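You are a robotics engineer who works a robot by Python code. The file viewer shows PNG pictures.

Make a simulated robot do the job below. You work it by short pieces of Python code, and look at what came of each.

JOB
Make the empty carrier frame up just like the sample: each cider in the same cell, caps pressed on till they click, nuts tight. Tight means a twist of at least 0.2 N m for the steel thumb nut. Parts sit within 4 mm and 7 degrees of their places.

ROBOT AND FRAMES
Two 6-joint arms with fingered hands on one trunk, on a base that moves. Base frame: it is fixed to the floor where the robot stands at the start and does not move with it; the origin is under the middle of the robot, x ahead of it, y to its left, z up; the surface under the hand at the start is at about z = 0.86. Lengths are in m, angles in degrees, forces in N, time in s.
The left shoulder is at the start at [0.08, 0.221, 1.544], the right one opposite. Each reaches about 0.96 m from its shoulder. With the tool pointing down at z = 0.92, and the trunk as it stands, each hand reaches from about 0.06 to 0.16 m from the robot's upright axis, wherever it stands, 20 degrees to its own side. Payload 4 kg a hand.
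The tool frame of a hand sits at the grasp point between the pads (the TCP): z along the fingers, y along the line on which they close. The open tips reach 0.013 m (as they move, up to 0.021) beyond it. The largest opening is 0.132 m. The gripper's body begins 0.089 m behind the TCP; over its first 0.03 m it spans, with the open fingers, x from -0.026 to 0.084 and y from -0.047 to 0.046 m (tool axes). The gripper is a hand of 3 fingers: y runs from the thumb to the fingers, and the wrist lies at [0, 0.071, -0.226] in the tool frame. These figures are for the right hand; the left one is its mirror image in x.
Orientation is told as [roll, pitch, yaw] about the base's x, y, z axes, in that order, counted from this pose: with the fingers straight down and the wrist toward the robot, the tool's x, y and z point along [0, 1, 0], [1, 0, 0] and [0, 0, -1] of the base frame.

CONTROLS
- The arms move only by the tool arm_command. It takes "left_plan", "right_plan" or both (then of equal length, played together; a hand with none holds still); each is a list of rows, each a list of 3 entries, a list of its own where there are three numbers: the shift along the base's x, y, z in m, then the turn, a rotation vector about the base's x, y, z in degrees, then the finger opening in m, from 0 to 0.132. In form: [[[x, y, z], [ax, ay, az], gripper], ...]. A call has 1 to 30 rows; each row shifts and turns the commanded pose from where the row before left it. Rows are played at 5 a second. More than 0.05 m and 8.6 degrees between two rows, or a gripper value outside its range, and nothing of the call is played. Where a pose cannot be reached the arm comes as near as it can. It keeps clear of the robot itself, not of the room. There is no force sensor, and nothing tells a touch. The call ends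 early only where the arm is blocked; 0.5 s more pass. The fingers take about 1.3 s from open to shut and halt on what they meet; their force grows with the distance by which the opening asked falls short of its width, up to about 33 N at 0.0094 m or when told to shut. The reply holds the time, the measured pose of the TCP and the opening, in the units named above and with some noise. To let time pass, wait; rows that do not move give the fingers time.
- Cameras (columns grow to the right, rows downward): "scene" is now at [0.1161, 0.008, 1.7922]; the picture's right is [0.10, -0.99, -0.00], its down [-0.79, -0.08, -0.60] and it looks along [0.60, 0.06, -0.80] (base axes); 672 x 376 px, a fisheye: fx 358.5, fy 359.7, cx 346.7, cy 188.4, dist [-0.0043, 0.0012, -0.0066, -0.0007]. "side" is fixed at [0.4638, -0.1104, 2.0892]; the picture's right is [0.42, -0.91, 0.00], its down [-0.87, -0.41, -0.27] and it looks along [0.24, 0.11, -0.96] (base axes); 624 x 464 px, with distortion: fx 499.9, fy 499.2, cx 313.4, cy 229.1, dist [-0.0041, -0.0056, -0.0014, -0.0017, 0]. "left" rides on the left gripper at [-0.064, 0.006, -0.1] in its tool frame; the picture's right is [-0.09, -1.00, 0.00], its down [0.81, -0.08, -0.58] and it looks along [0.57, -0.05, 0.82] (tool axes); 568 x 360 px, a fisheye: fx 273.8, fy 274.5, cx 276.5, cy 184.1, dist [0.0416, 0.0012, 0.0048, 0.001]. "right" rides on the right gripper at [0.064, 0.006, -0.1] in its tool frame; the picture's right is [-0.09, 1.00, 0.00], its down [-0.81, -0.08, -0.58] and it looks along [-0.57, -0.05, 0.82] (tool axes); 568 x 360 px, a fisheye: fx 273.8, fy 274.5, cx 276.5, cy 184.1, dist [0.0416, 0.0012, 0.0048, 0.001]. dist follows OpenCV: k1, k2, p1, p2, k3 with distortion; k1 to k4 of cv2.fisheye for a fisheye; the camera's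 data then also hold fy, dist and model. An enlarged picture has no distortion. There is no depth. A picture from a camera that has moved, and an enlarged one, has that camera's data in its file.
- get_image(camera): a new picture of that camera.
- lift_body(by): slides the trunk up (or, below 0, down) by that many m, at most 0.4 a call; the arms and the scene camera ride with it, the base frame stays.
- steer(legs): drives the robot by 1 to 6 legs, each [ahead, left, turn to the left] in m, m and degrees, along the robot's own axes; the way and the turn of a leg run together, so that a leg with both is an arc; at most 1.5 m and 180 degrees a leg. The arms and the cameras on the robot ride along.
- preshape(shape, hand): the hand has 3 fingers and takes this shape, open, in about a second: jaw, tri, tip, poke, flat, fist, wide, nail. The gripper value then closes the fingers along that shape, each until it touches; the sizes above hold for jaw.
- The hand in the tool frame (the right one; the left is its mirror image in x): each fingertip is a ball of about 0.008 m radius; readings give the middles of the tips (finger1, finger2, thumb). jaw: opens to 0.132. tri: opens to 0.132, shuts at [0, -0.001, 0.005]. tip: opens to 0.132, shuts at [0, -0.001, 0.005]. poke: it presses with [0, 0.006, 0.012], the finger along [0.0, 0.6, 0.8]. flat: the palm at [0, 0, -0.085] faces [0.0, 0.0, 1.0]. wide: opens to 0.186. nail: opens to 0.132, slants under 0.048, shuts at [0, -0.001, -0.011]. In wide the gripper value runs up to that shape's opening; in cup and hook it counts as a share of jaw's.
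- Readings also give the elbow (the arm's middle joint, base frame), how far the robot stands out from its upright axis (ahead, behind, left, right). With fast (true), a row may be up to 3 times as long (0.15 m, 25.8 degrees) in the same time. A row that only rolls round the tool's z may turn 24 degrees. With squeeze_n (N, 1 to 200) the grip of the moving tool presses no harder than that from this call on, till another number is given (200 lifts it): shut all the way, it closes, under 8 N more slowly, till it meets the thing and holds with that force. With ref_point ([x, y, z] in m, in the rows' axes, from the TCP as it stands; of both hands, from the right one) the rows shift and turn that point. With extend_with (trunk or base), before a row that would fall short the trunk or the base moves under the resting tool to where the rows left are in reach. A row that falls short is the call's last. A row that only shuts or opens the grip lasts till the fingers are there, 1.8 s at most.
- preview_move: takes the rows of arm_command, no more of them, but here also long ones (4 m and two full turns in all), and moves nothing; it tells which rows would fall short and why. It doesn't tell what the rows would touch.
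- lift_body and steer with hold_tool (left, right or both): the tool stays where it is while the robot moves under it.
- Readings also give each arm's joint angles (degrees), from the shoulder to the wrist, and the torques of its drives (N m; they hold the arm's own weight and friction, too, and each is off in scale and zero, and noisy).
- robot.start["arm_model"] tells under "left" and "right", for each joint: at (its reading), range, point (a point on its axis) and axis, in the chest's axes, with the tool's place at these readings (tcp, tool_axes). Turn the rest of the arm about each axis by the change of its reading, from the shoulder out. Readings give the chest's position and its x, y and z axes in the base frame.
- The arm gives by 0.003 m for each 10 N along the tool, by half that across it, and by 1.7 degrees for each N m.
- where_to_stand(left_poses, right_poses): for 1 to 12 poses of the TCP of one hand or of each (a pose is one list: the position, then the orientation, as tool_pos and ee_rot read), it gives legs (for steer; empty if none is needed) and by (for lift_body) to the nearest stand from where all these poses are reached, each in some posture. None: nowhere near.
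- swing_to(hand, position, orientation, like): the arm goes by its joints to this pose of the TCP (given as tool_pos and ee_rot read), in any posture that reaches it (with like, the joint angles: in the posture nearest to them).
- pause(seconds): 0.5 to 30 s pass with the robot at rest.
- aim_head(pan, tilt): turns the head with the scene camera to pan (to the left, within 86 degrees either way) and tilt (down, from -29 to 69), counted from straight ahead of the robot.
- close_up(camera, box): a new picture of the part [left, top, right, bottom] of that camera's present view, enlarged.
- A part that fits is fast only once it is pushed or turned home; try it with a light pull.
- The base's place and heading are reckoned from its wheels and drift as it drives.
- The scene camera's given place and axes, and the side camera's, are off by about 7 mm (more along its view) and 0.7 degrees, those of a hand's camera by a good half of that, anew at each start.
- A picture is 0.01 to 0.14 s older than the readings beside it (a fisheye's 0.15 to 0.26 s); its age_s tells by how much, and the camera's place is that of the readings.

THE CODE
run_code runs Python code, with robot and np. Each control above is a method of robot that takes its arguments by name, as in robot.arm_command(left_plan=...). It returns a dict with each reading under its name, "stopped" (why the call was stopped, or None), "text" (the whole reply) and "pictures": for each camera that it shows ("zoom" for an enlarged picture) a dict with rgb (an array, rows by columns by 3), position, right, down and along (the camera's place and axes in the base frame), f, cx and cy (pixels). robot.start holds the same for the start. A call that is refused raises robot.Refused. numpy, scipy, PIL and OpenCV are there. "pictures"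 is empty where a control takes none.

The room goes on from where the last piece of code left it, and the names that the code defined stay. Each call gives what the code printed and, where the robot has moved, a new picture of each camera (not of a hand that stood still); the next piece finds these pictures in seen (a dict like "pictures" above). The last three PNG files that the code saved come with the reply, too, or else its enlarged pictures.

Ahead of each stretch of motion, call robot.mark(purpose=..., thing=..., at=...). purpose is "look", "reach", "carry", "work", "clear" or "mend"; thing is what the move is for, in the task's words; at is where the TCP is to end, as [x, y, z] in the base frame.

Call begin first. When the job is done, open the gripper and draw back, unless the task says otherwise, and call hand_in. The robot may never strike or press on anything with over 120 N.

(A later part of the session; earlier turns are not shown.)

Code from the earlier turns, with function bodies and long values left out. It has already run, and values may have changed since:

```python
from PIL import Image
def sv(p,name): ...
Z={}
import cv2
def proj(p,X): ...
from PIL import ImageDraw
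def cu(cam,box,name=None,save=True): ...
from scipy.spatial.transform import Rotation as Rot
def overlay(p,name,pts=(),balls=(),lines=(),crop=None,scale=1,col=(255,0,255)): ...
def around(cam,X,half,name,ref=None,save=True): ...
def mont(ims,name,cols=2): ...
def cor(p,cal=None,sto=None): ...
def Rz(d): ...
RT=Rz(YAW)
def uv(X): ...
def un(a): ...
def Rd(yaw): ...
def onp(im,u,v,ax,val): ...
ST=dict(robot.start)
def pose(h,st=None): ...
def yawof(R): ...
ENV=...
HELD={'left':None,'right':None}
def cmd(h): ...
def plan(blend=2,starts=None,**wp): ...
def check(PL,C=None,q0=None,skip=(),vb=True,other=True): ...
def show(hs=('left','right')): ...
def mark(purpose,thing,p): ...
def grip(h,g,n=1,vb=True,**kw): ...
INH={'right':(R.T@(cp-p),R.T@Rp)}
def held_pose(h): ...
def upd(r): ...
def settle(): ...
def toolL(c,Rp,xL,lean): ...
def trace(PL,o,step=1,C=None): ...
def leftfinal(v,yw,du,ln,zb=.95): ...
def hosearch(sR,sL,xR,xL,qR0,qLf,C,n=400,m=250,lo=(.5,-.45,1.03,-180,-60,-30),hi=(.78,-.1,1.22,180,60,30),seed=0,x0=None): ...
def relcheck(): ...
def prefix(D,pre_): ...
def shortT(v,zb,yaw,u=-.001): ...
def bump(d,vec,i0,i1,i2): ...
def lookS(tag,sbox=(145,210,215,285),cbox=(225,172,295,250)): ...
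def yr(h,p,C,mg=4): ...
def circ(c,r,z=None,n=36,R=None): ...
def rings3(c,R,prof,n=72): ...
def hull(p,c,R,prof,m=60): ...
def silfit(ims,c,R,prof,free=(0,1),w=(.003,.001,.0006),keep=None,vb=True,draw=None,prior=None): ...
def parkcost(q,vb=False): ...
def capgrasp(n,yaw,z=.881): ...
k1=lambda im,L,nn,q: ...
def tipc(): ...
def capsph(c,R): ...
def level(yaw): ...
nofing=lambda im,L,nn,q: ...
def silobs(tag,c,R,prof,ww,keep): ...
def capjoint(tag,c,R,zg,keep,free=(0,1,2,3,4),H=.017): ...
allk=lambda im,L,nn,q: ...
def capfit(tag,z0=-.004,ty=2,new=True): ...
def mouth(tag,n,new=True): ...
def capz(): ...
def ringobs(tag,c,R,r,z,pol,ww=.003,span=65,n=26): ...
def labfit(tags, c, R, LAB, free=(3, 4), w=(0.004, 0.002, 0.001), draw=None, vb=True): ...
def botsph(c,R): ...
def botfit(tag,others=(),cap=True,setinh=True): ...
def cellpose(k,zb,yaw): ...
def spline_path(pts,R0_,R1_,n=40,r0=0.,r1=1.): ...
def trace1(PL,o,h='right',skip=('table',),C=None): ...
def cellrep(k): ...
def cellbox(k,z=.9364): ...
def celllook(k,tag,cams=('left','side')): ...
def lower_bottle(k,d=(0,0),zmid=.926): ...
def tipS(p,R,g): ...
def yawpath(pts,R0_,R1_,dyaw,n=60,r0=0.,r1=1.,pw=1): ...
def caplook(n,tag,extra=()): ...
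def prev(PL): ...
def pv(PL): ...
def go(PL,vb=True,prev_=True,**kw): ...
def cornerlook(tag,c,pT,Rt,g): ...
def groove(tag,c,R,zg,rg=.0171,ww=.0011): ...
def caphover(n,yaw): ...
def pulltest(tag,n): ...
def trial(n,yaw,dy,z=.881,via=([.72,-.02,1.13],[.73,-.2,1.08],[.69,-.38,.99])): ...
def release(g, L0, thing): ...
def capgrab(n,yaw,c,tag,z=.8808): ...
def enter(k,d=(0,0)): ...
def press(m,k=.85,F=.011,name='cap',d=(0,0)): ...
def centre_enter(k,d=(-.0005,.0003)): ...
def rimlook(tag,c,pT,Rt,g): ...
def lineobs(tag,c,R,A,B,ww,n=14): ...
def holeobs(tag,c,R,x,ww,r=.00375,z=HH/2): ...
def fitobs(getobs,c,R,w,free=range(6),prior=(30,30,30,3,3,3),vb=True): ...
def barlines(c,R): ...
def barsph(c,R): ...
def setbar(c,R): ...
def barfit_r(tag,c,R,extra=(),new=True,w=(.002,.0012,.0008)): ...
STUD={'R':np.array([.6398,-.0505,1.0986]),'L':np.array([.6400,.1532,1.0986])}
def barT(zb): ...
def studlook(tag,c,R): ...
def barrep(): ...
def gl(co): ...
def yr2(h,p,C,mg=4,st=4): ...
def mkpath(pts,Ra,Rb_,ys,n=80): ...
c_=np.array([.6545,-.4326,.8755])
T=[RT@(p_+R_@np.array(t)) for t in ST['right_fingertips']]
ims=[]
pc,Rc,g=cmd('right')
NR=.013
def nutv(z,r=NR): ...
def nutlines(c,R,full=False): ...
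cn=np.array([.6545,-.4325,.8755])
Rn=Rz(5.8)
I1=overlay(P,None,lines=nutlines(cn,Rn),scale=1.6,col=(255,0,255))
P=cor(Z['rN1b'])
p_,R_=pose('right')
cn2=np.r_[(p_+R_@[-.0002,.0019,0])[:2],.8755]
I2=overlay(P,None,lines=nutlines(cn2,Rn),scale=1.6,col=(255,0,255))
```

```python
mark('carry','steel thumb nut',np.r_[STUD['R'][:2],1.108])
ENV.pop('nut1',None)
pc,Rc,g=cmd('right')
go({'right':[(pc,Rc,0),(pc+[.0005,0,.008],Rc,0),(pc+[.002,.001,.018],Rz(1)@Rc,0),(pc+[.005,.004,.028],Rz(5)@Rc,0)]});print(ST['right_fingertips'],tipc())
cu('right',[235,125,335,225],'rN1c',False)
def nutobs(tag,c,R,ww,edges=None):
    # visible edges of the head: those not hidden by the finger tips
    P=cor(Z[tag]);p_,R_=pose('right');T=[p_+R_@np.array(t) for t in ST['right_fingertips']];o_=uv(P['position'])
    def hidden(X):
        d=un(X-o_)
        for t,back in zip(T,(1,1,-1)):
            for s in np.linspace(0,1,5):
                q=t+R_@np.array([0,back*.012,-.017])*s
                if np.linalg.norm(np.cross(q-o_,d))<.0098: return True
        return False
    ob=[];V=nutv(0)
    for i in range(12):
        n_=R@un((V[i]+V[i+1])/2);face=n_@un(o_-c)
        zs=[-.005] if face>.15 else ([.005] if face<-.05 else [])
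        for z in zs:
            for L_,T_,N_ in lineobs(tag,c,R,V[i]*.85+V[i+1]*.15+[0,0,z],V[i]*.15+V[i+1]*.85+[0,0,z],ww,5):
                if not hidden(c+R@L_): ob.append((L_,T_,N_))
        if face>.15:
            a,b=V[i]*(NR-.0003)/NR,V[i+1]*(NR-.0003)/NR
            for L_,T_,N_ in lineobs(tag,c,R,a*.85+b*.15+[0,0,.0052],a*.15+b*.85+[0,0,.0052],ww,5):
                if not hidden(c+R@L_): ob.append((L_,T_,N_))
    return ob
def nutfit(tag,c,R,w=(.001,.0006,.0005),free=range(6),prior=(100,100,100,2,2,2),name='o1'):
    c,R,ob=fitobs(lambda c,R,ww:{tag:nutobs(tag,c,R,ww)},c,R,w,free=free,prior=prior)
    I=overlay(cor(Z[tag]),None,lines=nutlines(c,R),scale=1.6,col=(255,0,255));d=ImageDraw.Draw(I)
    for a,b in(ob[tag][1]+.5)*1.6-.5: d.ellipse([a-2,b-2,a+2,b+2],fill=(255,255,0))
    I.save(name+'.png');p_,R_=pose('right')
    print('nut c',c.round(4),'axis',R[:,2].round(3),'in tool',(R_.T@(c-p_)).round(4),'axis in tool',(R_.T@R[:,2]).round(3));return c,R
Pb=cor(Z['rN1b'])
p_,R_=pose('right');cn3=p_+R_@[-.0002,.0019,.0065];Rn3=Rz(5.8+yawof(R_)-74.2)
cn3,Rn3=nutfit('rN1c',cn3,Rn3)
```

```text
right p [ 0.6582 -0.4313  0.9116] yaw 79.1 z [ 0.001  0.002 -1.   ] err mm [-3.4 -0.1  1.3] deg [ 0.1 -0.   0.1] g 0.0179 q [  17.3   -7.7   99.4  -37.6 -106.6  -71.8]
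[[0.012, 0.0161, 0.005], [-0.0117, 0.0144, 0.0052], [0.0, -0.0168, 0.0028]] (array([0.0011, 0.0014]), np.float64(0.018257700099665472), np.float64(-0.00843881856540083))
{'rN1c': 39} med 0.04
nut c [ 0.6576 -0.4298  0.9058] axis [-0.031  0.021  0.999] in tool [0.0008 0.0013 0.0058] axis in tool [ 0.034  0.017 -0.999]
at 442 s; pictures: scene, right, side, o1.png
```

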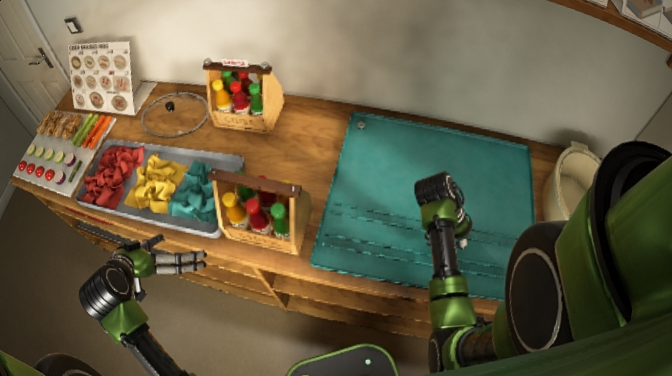

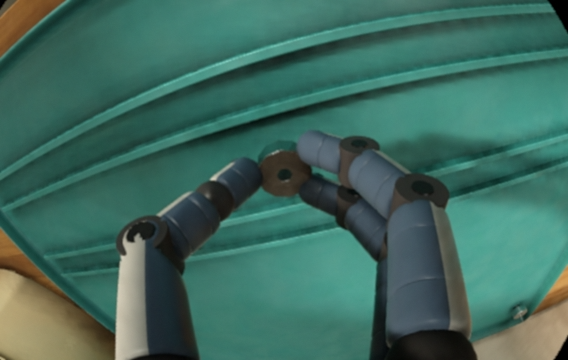

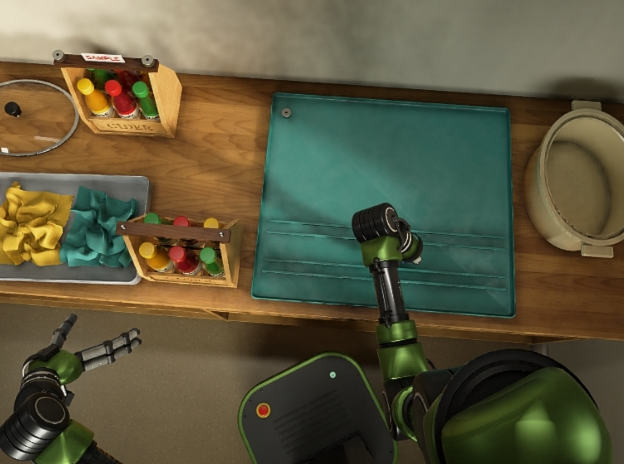

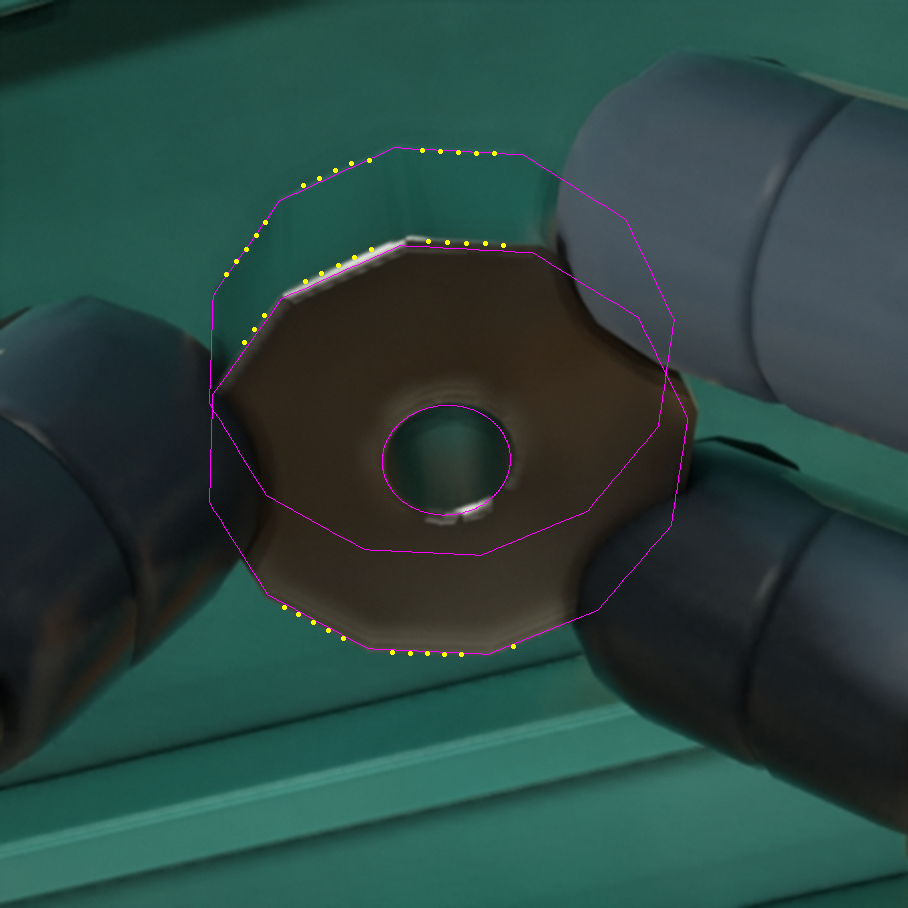

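```python
def setnut(c,R):
    p,Rt=pose('right');INH['right']=(Rt.T@(c-p),Rt.T@R);HELD['right']=np.array([[*INH['right'][0],.014]])
setnut(cn3,Rn3)
def nutpose(yaw,c,tilt=True):
    # tool pose that holds the nut upright with its head centre at c
    a=INH['right'][1][:,2] if tilt else np.array([0,0,-1.]);R=Rd(yaw);v=R@a;ax=np.cross(v,[0,0,1.]);R=Rot.from_rotvec(ax/max(np.linalg.norm(ax),1e-9)*np.arcsin(np.linalg.norm(ax))).as_matrix()@R
    return np.array(c)-R@INH['right'][0],R
pe,Re=nutpose(216,np.r_[STUD['R'][:2],1.0986+.006+.0105])
pc,Rc,_=cmd('right')
pts=[pc,[.69,-.40,.96],[.72,-.32,1.03],[.715,-.2,1.115],[.665,-.085,1.145],pe+[0.002,-.002,.012],pe]
path=mkpath(pts,Rc,Re,[yawof(Rc)%360,106,134,170,204,215.5,yawof(Re)%360])
PL=plan(blend=2,right=[dict(path=path[:-8]),dict(path=path[-8:],v=.4)])
o=check(PL,skip=('table',));print(pv(PL));trace1(PL,o)
```

```text
right rows 21 margin (7.8, 20.0, 'j5') clear (0.0006, 'wallR', 34, 21.0) maxstep 7 q [ -26.   13.  112.  -14.  -88. -164.]
arm-arm [ 0.2071  7.     11.     21.    ]
True
0 [ 0.662 -0.431  0.91 ] yaw 79 g 0.000 251.4 handle 28 zmin 0.890
1 [ 0.664 -0.429  0.914] yaw 81 g 0.000 249.7 handle 28 zmin 0.894
2 [ 0.67  -0.424  0.924] yaw 87 g 0.000 245.4 handle 28 zmin 0.904
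3 [ 0.678 -0.415  0.938] yaw 95 g 0.000 240.7 handle 28 zmin 0.918
4 [ 0.686 -0.404  0.954] yaw 103 g 0.000 236.2 handle 28 zmin 0.934
5 [ 0.696 -0.389  0.971] yaw 111 g 0.000 230.8 handle 28 zmin 0.951
6 [ 0.705 -0.369  0.99 ] yaw 119 g 0.000 224.2 handle 28 zmin 0.971
7 [ 0.714 -0.344  1.011] yaw 127 g 0.000 217.9 handle 28 zmin 0.991
8 [ 0.72  -0.318  1.032] yaw 135 g 0.000 211.9 handle 11 zmin 1.012
9 [ 0.723 -0.292  1.052] yaw 143 g 0.000 189.0 handle 11 zmin 1.032
10 [ 0.724 -0.266  1.072] yaw 151 g 0.000 167.5 handle 11 zmin 1.052
11 [ 0.722 -0.239  1.091] yaw 158 g 0.000 148.3 handle 11 zmin 1.071
12 [ 0.717 -0.212  1.108] yaw 166 g 0.000 130.5 handle 12 zmin 1.088
13 [ 0.71  -0.185  1.122] yaw 174 g 0.000 110.5 handle 13 zmin 1.100
14 [ 0.701 -0.159  1.132] yaw 182 g 0.000 90.2 handle 15 zmin 1.102
15 [ 0.69  -0.132  1.14 ] yaw 190 g 0.000 69.3 handle 15 zmin 1.105
16 [ 0.676 -0.105  1.144] yaw 198 g 0.000 51.8 handle 15 zmin 1.107
17 [ 0.662 -0.08   1.144] yaw 206 g 0.000 35.8 wallR 15 zmin 1.109
18 [ 0.651 -0.063  1.141] yaw 211 g 0.000 23.7 wallR 34 zmin 1.110
19 [ 0.645 -0.054  1.134] yaw 214 g 0.000 14.1 wallR 34 zmin 1.109
20 [ 0.641 -0.05   1.125] yaw 216 g 0.000 5.0 wallR 34 zmin 1.106
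21 [ 0.64  -0.049  1.121] yaw 216 g 0.000 0.6 wallR 34 zmin 1.101
at 442 s; pictures: scene, side
```

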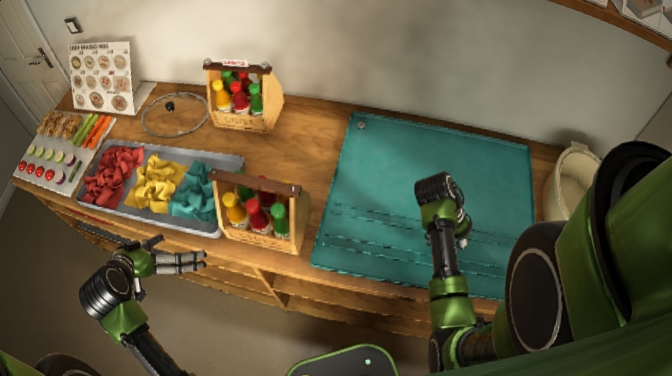

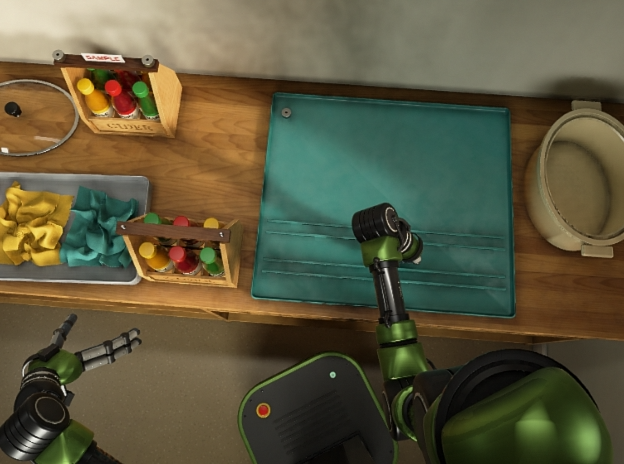

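```python
go(PL);settle();show(['right']);print(ST['right_fingertips'])
def nutlook(tag,k,c=None,R=None,name='o2'):
    s=STUD[k];ims=[]
    if c is None: c,R=held_pose('right')
    for cam,hf in(('side',12),('scene',12),('left',22)):
        t=cam[:2]+tag;X=s+[0,0,.008];around(cam,RT@X,hf,t,save=False);P=cor(Z[t]);u,v=proj(P,RT@X)[0];h=P['f']/np.linalg.norm(RT@X-P['position'])*.026
        ims.append(overlay(P,None,lines=[circ(s,.002,s[2]),circ(s,.003,1.089)]+nutlines(c,R,True),crop=(int(u-h),int(v-h),int(u+h),int(v+h)),scale=320/h,col=(0,255,255)))
    mont(ims,name,3)
cu('right',[235,125,335,225],'rN1d',False)
cn,Rn=nutfit('rN1d',*held_pose('right'))
overlay(cor(Z['rN1d']),'o3',lines=[circ(STUD['R'],.002,1.0986),circ(STUD['R'],.003,1.089),circ(STUD['R'],.003,1.0976)]+barlines(*barT(1.075)),scale=1.6,col=(0,255,255))
nutlook('N1d','R',cn,Rn)
```

```text
right p [ 0.6381 -0.0479  1.122 ] yaw -143.7 z [ 0.006 -0.038 -0.999] err mm [-2.2  0.9  1.1] deg [-0.   0.   0.3] g 0.0178 q [ -26.6   12.9  112.   -14.6  -88.2 -164. ]
right p [ 0.6381 -0.0479  1.1219] yaw -143.7 z [ 0.006 -0.038 -0.999] err mm [-2.2  0.9  1. ] deg [-0.   0.   0.3] g 0.0178 q [ -26.6   12.9  112.   -14.6  -88.2 -164. ]
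[[0.0123, 0.0155, 0.0051], [-0.0117, 0.0144, 0.0052], [-0.0008, -0.0184, 0.0039]]
{'rN1d': 41} med 0.05
nut c [ 0.6385 -0.0508  1.1186] axis [-0.052  0.104  0.993] in tool [0.0024 0.0013 0.0034] axis in tool [-0.081 -0.002 -0.997]
at 448 s; pictures: scene, right, side, o1.png, o3.png, o2.png
```

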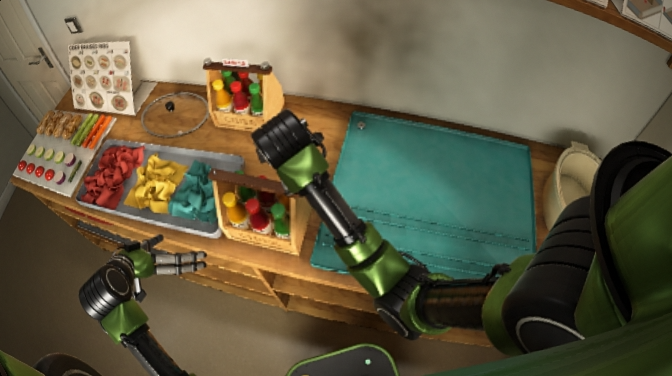

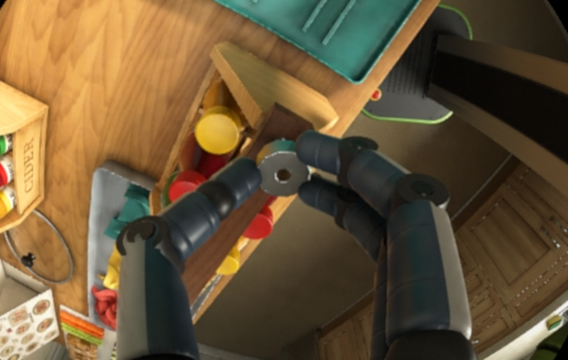

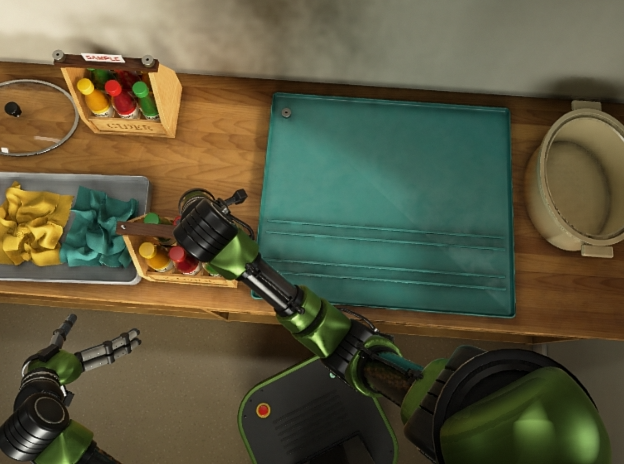

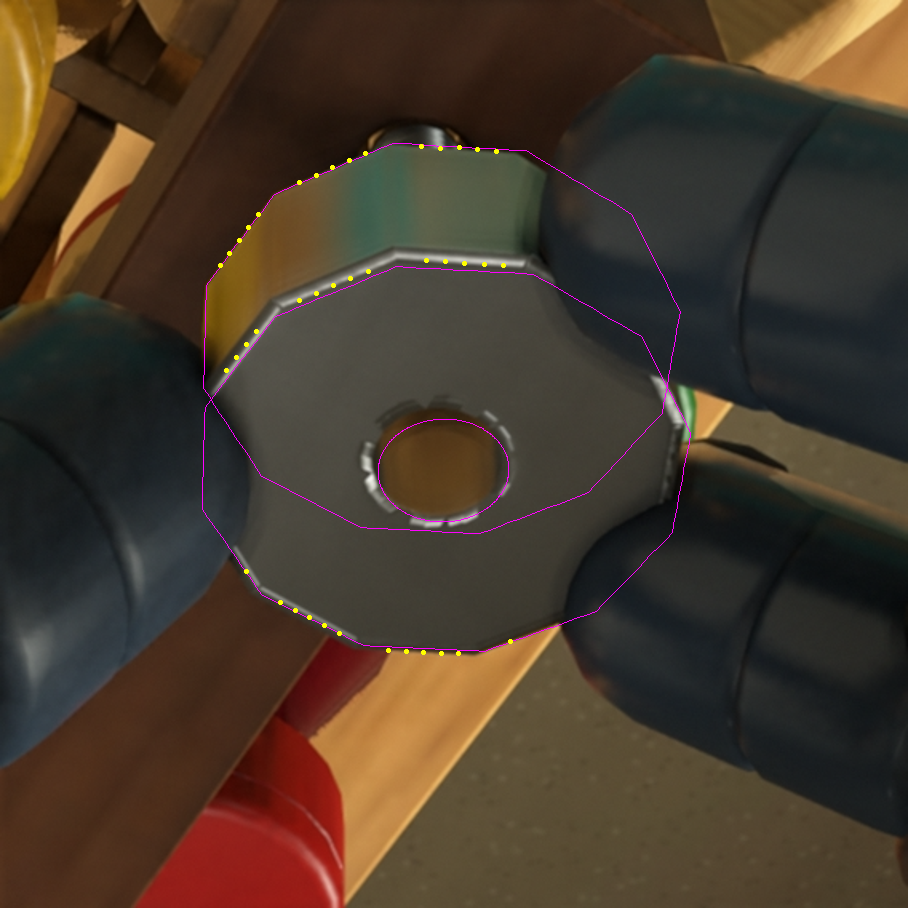

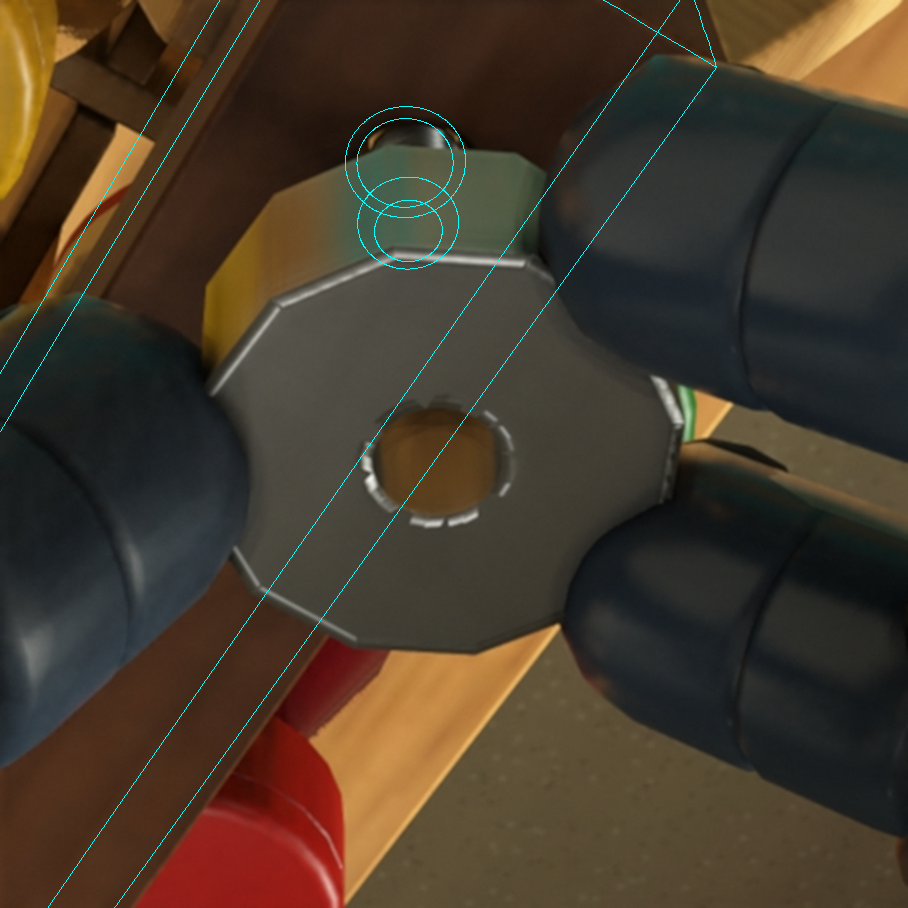

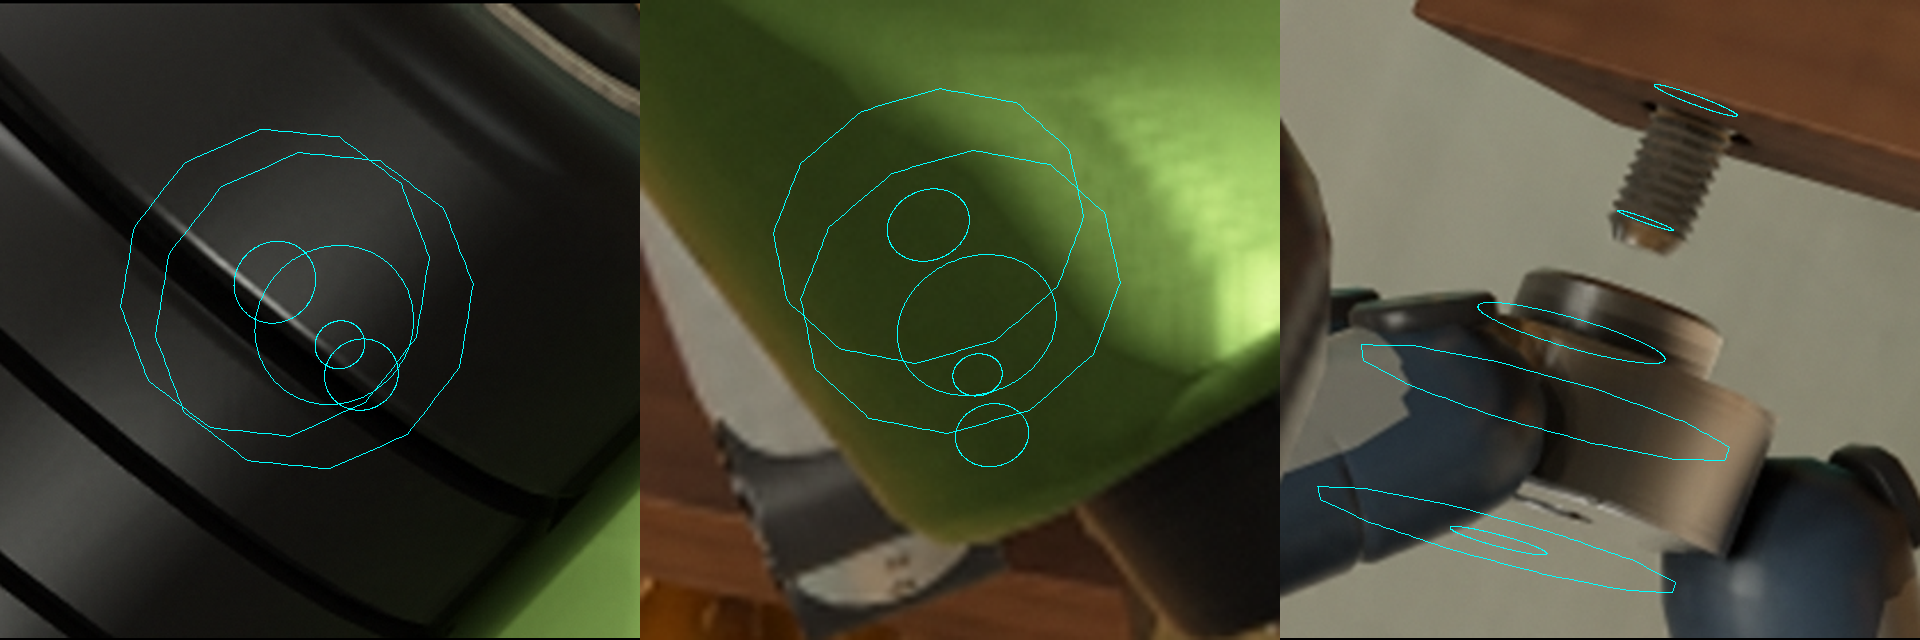

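```python
def leftview(tag,k,hf=16,mm=.02,dz=.006,lines=(),name='o2',new=True):
    s=STUD[k];X=s+[0,0,dz]
    if new: around('left',RT@X,hf,tag,save=False)
    P=cor(Z[tag]);o_=uv(P['position']);d=s-o_;d[2]=0;dist=np.linalg.norm(d);d/=dist;e=np.array([d[1],-d[0],0])
    # upright view on the vertical plane through the stud: 20 px a mm, columns along e
    n=int(mm*2e4);a=np.arange(-n,n+1)/2e4;A,B=np.meshgrid(a,dz-a);W=s+A[...,None]*e+B[...,None]*[0,0,1.]
    q=proj(P,W.reshape(-1,3)@RT.T).reshape(*A.shape,2).astype(np.float32)
    im=cv2.remap(P['rgb'],q[...,0],q[...,1],cv2.INTER_CUBIC);I=Image.fromarray(im)
    if name: I.save(name+'.png')
    print('cam',o_.round(3),'dist %.3f'%dist,'look',d.round(3),'right',e.round(3));return I,e
import cv2
I,e=leftview('leN1e','R',hf=22,mm=.024)
```

```text
cam [0.317 0.174 1.133] dist 0.393 look [ 0.821 -0.571  0.   ] right [-0.571 -0.821  0.   ]
at 448 s; pictures: o2.png
```

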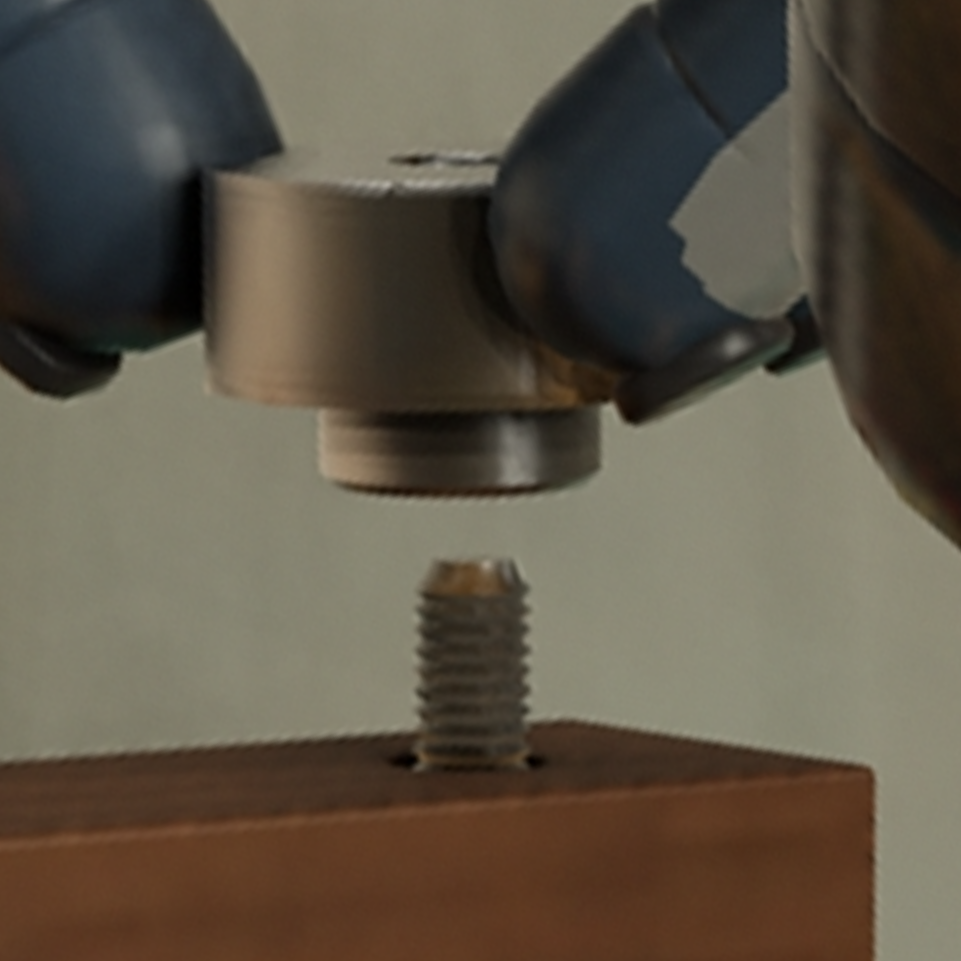

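```python
f_=lambda x:(x+.5)/1.6-.5
nt=onp('rN1d',f_(440),f_(463),2,1.0986+.02005);sb=onp('rN1d',f_(412),f_(168),2,1.0886)
d_=np.array([.821,-.571,0]);print(nt,sb,'nut top - stud along e,d',(nt-sb)@e*1000,(nt-sb)@d_*1000,' stud seen - model',((sb-STUD['R'])*1000).round(1))
p_,R_=pose('right');print('nut top in tool',R_.T@(nt-p_))
Rn=Rn3.copy();Rn=R_@INH['right'][1];a=-R_[:,2];Rn=Rot.from_rotvec(np.cross(Rn[:,2],a)).as_matrix()@Rn
cn=nt-a*.0055
P=cor(Z['rN1d']);overlay(P,'o1',lines=nutlines(cn,Rn)+[circ(sb,.003)],scale=1.6,col=(0,255,255))
```

```text
[ 0.6368 -0.0479  1.1186] [ 0.6392 -0.0503  1.0886] nut top - stud along e,d -0.6265973411354817 -3.3676479148283436  stud seen - model [ -0.6   0.2 -10. ]
nut top in tool [-0.001   0.001   0.0032]
at 448 s; pictures: o1.png
```

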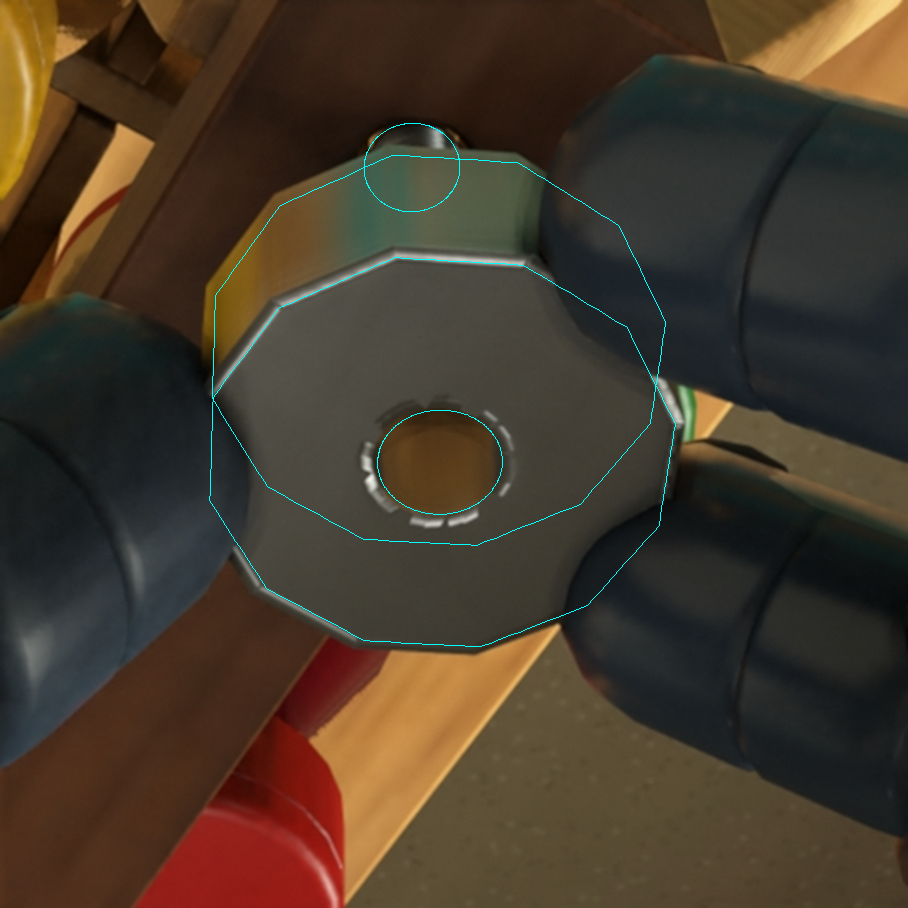

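```python
a=un(np.array([0,0,1.])-d_*np.radians(3.5)-e*np.radians(1.2))
top=np.r_[STUD['R'][:2],1.0986+.02005]+e*(-.0008)+d_*(-.0033)
Rn=Rot.from_rotvec(np.cross(Rn[:,2],a)).as_matrix()@Rn
setnut(top-a*.0055,Rn);print(INH['right'][0],INH['right'][1][:,2])
def nutrep(k):
    c,R=held_pose('right');print('collar bottom - stud top mm',((c-R[:,2]*.010-STUD[k])*1000).round(1),'lean deg',np.degrees(R[:2,2]).round(1),'hand err',((pose('right')[0]-cmd('right')[0])*1000).round(1),'torq',ST['right_joint torques'])
nutrep('R')
pe,Re=nutpose(218,np.r_[STUD['R'][:2],1.0986+.0015+.010])
p_,R_=pose('right');pc,Rc,_=cmd('right');print(pe-p_,pe-pc)
tgt=pe+(pc-p_)*.6
go({'right':[(pc,Rc,0),(tgt+[0,0,.0015],Re,0),(tgt,Re,0)]});settle();nutrep('R')
I,e=leftview('leN1f','R',hf=22,mm=.022,name=None)
cu('right',[235,125,335,225],'rN1f',False)
I2=overlay(cor(Z['rN1f']),None,lines=nutlines(*held_pose('right'))+barlines(*barT(1.075)),scale=1.6,col=(0,255,255));mont([I,I2],'o1')
```

```text
[-0.0003  0.0003  0.0087] [-0.0301  0.0176 -0.9994]
collar bottom - stud top mm [-1.7  1.7  4.6] lean deg [-2.2  3. ] hand err [-2.2  0.9  1. ] torq [0.2, 12.84, -1.94, 6.93, -0.3, 0.71, -0.18]
[ 0.0024 -0.0027 -0.0031] [ 0.0001 -0.0018 -0.0021]
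right p [ 0.6396 -0.052   1.1189] yaw -141.9 z [-0.038  0.01  -0.999] err mm [-2.2 -0.8  0.8] deg [-0.2  0.3  0.1] g 0.0178 q [ -24.    11.9  112.8   -9.   -86.8 -165.3]
collar bottom - stud top mm [-1.1 -1.2  1.6] lean deg [0.3 0.2] hand err [-2.3 -0.6  0.7] torq [-0.35, 13.21, -1.12, 7.44, -0.32, 0.66, -0.17]
cam [0.317 0.174 1.134] dist 0.393 look [ 0.821 -0.571  0.   ] right [-0.571 -0.821  0.   ]
at 449 s; pictures: scene, right, side, o1.png
```

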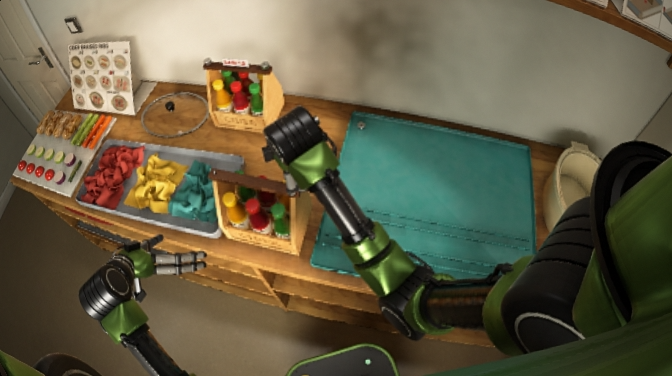

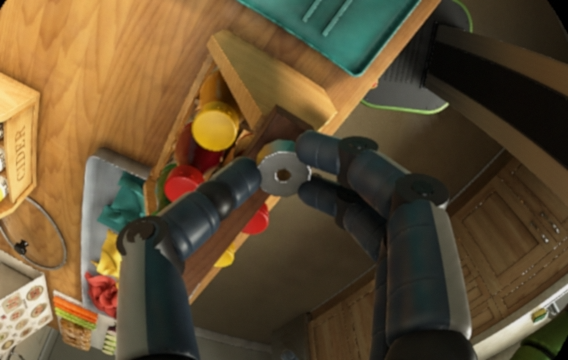

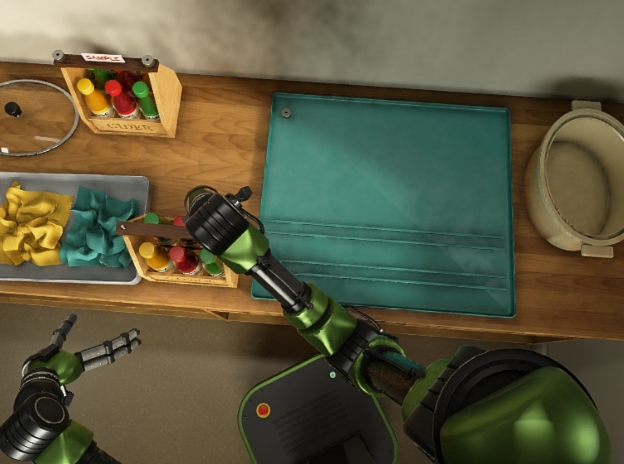

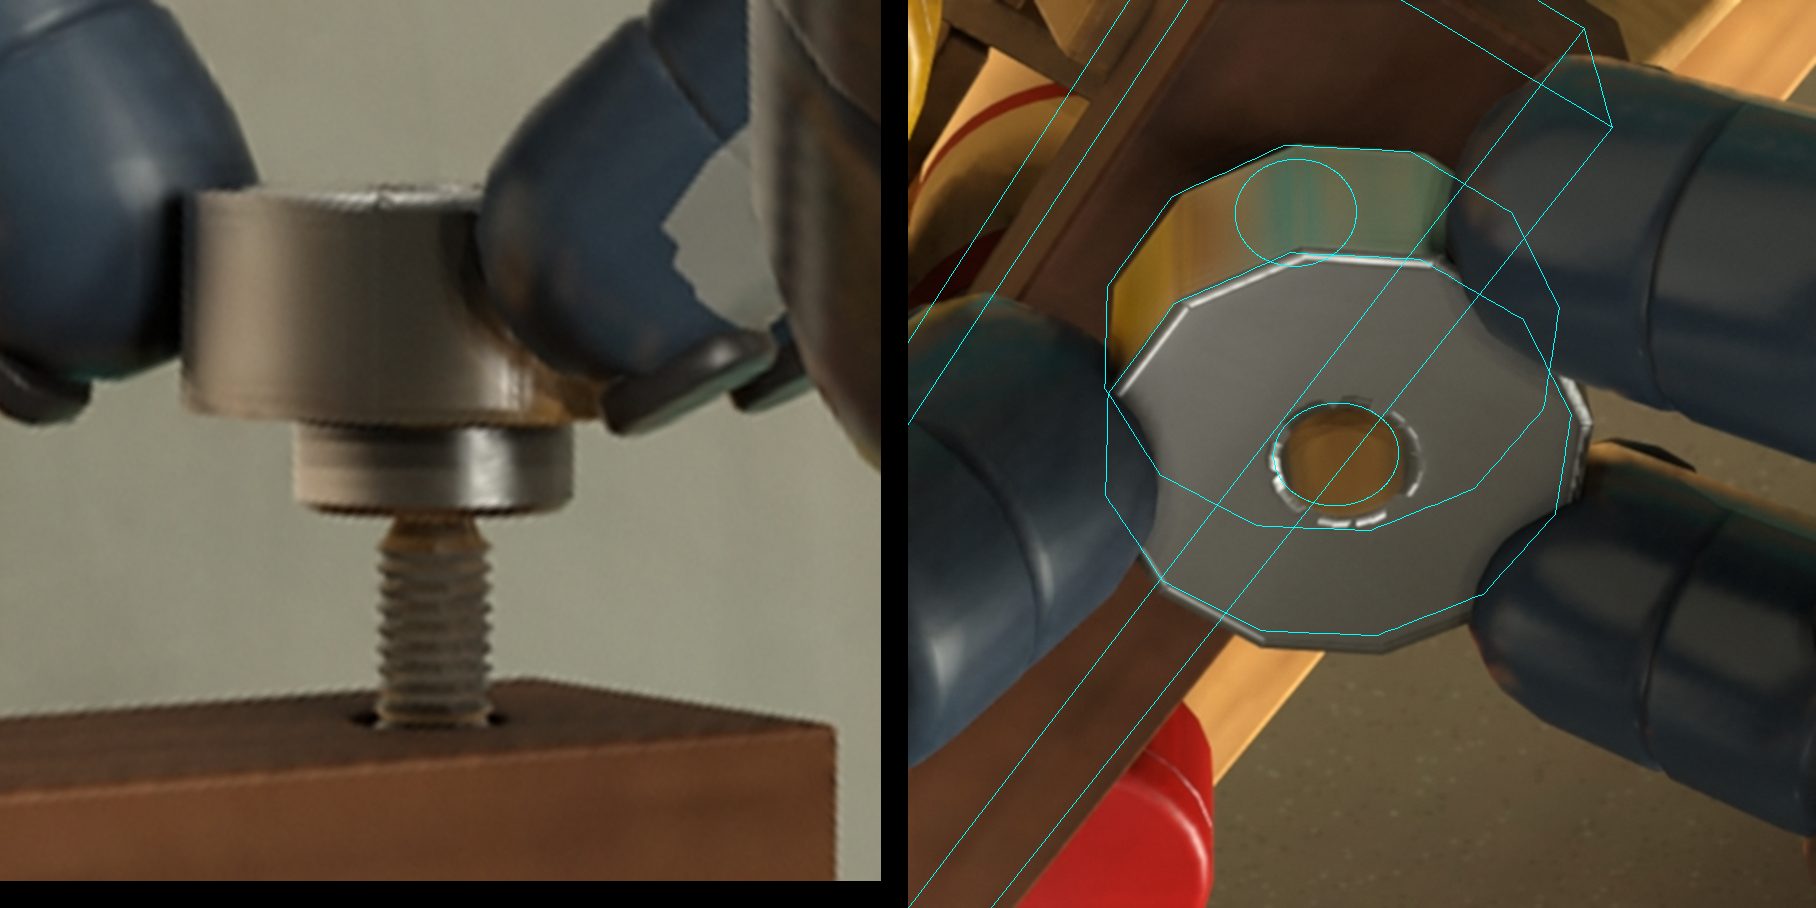

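```python
pc,Rc,_=cmd('right')
go({'right':[(pc,Rc,0),(pc-[0,0,.0025],Rc,0),(pc-[0,0,.005],Rc,0)]},vb=False);nutrep('R')
I,e=leftview('leN1g','R',hf=22,mm=.022,name=None)
cu('right',[235,125,335,225],'rN1g',False)
I2=overlay(cor(Z['rN1g']),None,lines=nutlines(*held_pose('right'))+barlines(*barT(1.075)),scale=1.6,col=(0,255,255));mont([I,I2],'o1')
```

```text
collar bottom - stud top mm [-0.5  0.4 -4.7] lean deg [0.2 0.1] hand err [-1.7  1.  -0.5] torq [0.77, 13.07, -1.54, 6.98, -0.24, 0.78, -0.2]
cam [0.317 0.174 1.134] dist 0.393 look [ 0.821 -0.571  0.   ] right [-0.571 -0.821  0.   ]
at 450 s; pictures: scene, right, side, o1.png
```

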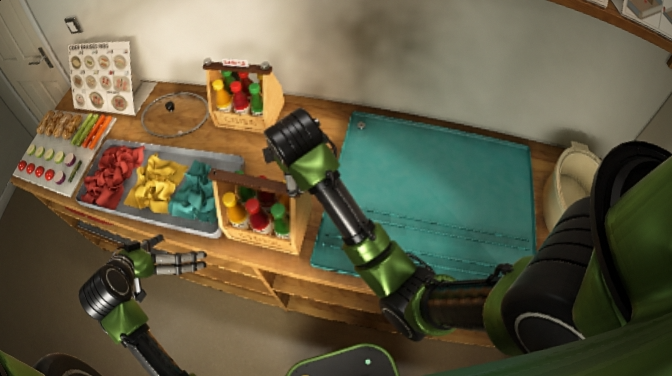

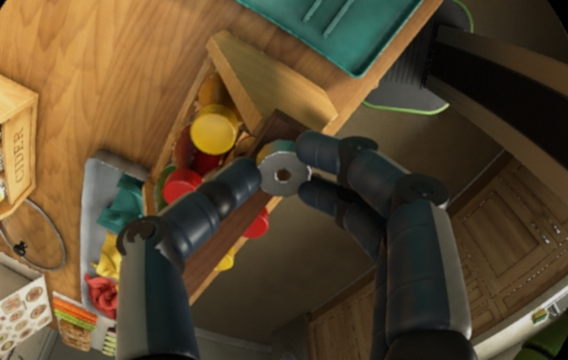

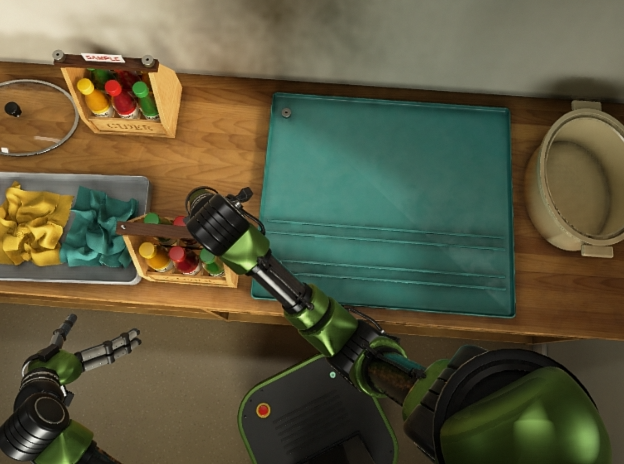

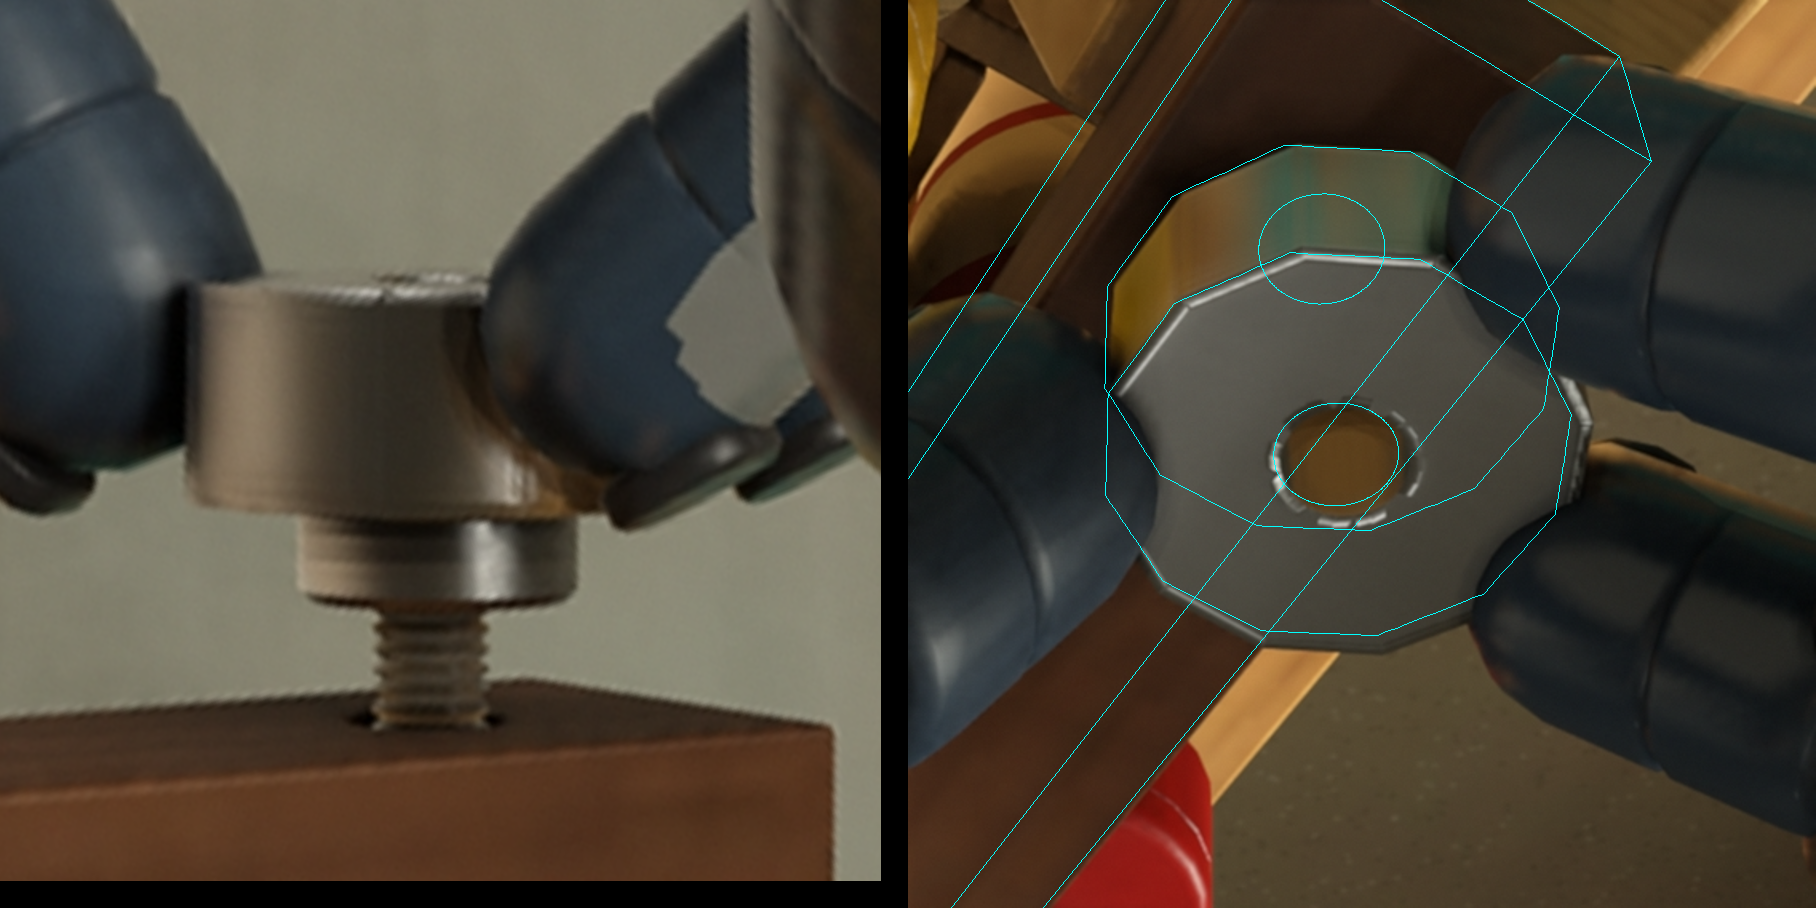

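```python
pc,Rc,_=cmd('right')
go({'right':[(pc,Rc,0),(pc+[0,.0001,-.002],Rc,0),(pc+[0,.0002,-.004],Rc,0)]},vb=False);nutrep('R')
def look2(tag,k):
    I,e=leftview('le'+tag,k,hf=22,mm=.022,name=None)
    cu('right',[235,125,335,225],'r'+tag,False)
    I2=overlay(cor(Z['r'+tag]),None,lines=barlines(*barT(1.075)),scale=1.6,col=(0,255,255));mont([I,I2],'o1')
look2('N1h','R')
```

```text
collar bottom - stud top mm [ 0.  -0.8 -5.9] lean deg [0.1 0.1] hand err [-1.3 -0.4  2.2] torq [-0.69, 10.74, -0.72, 5.86, -0.23, 0.28, -0.19]
cam [0.317 0.174 1.133] dist 0.393 look [ 0.821 -0.571  0.   ] right [-0.571 -0.821  0.   ]
at 451 s; pictures: scene, side, o1.png
```

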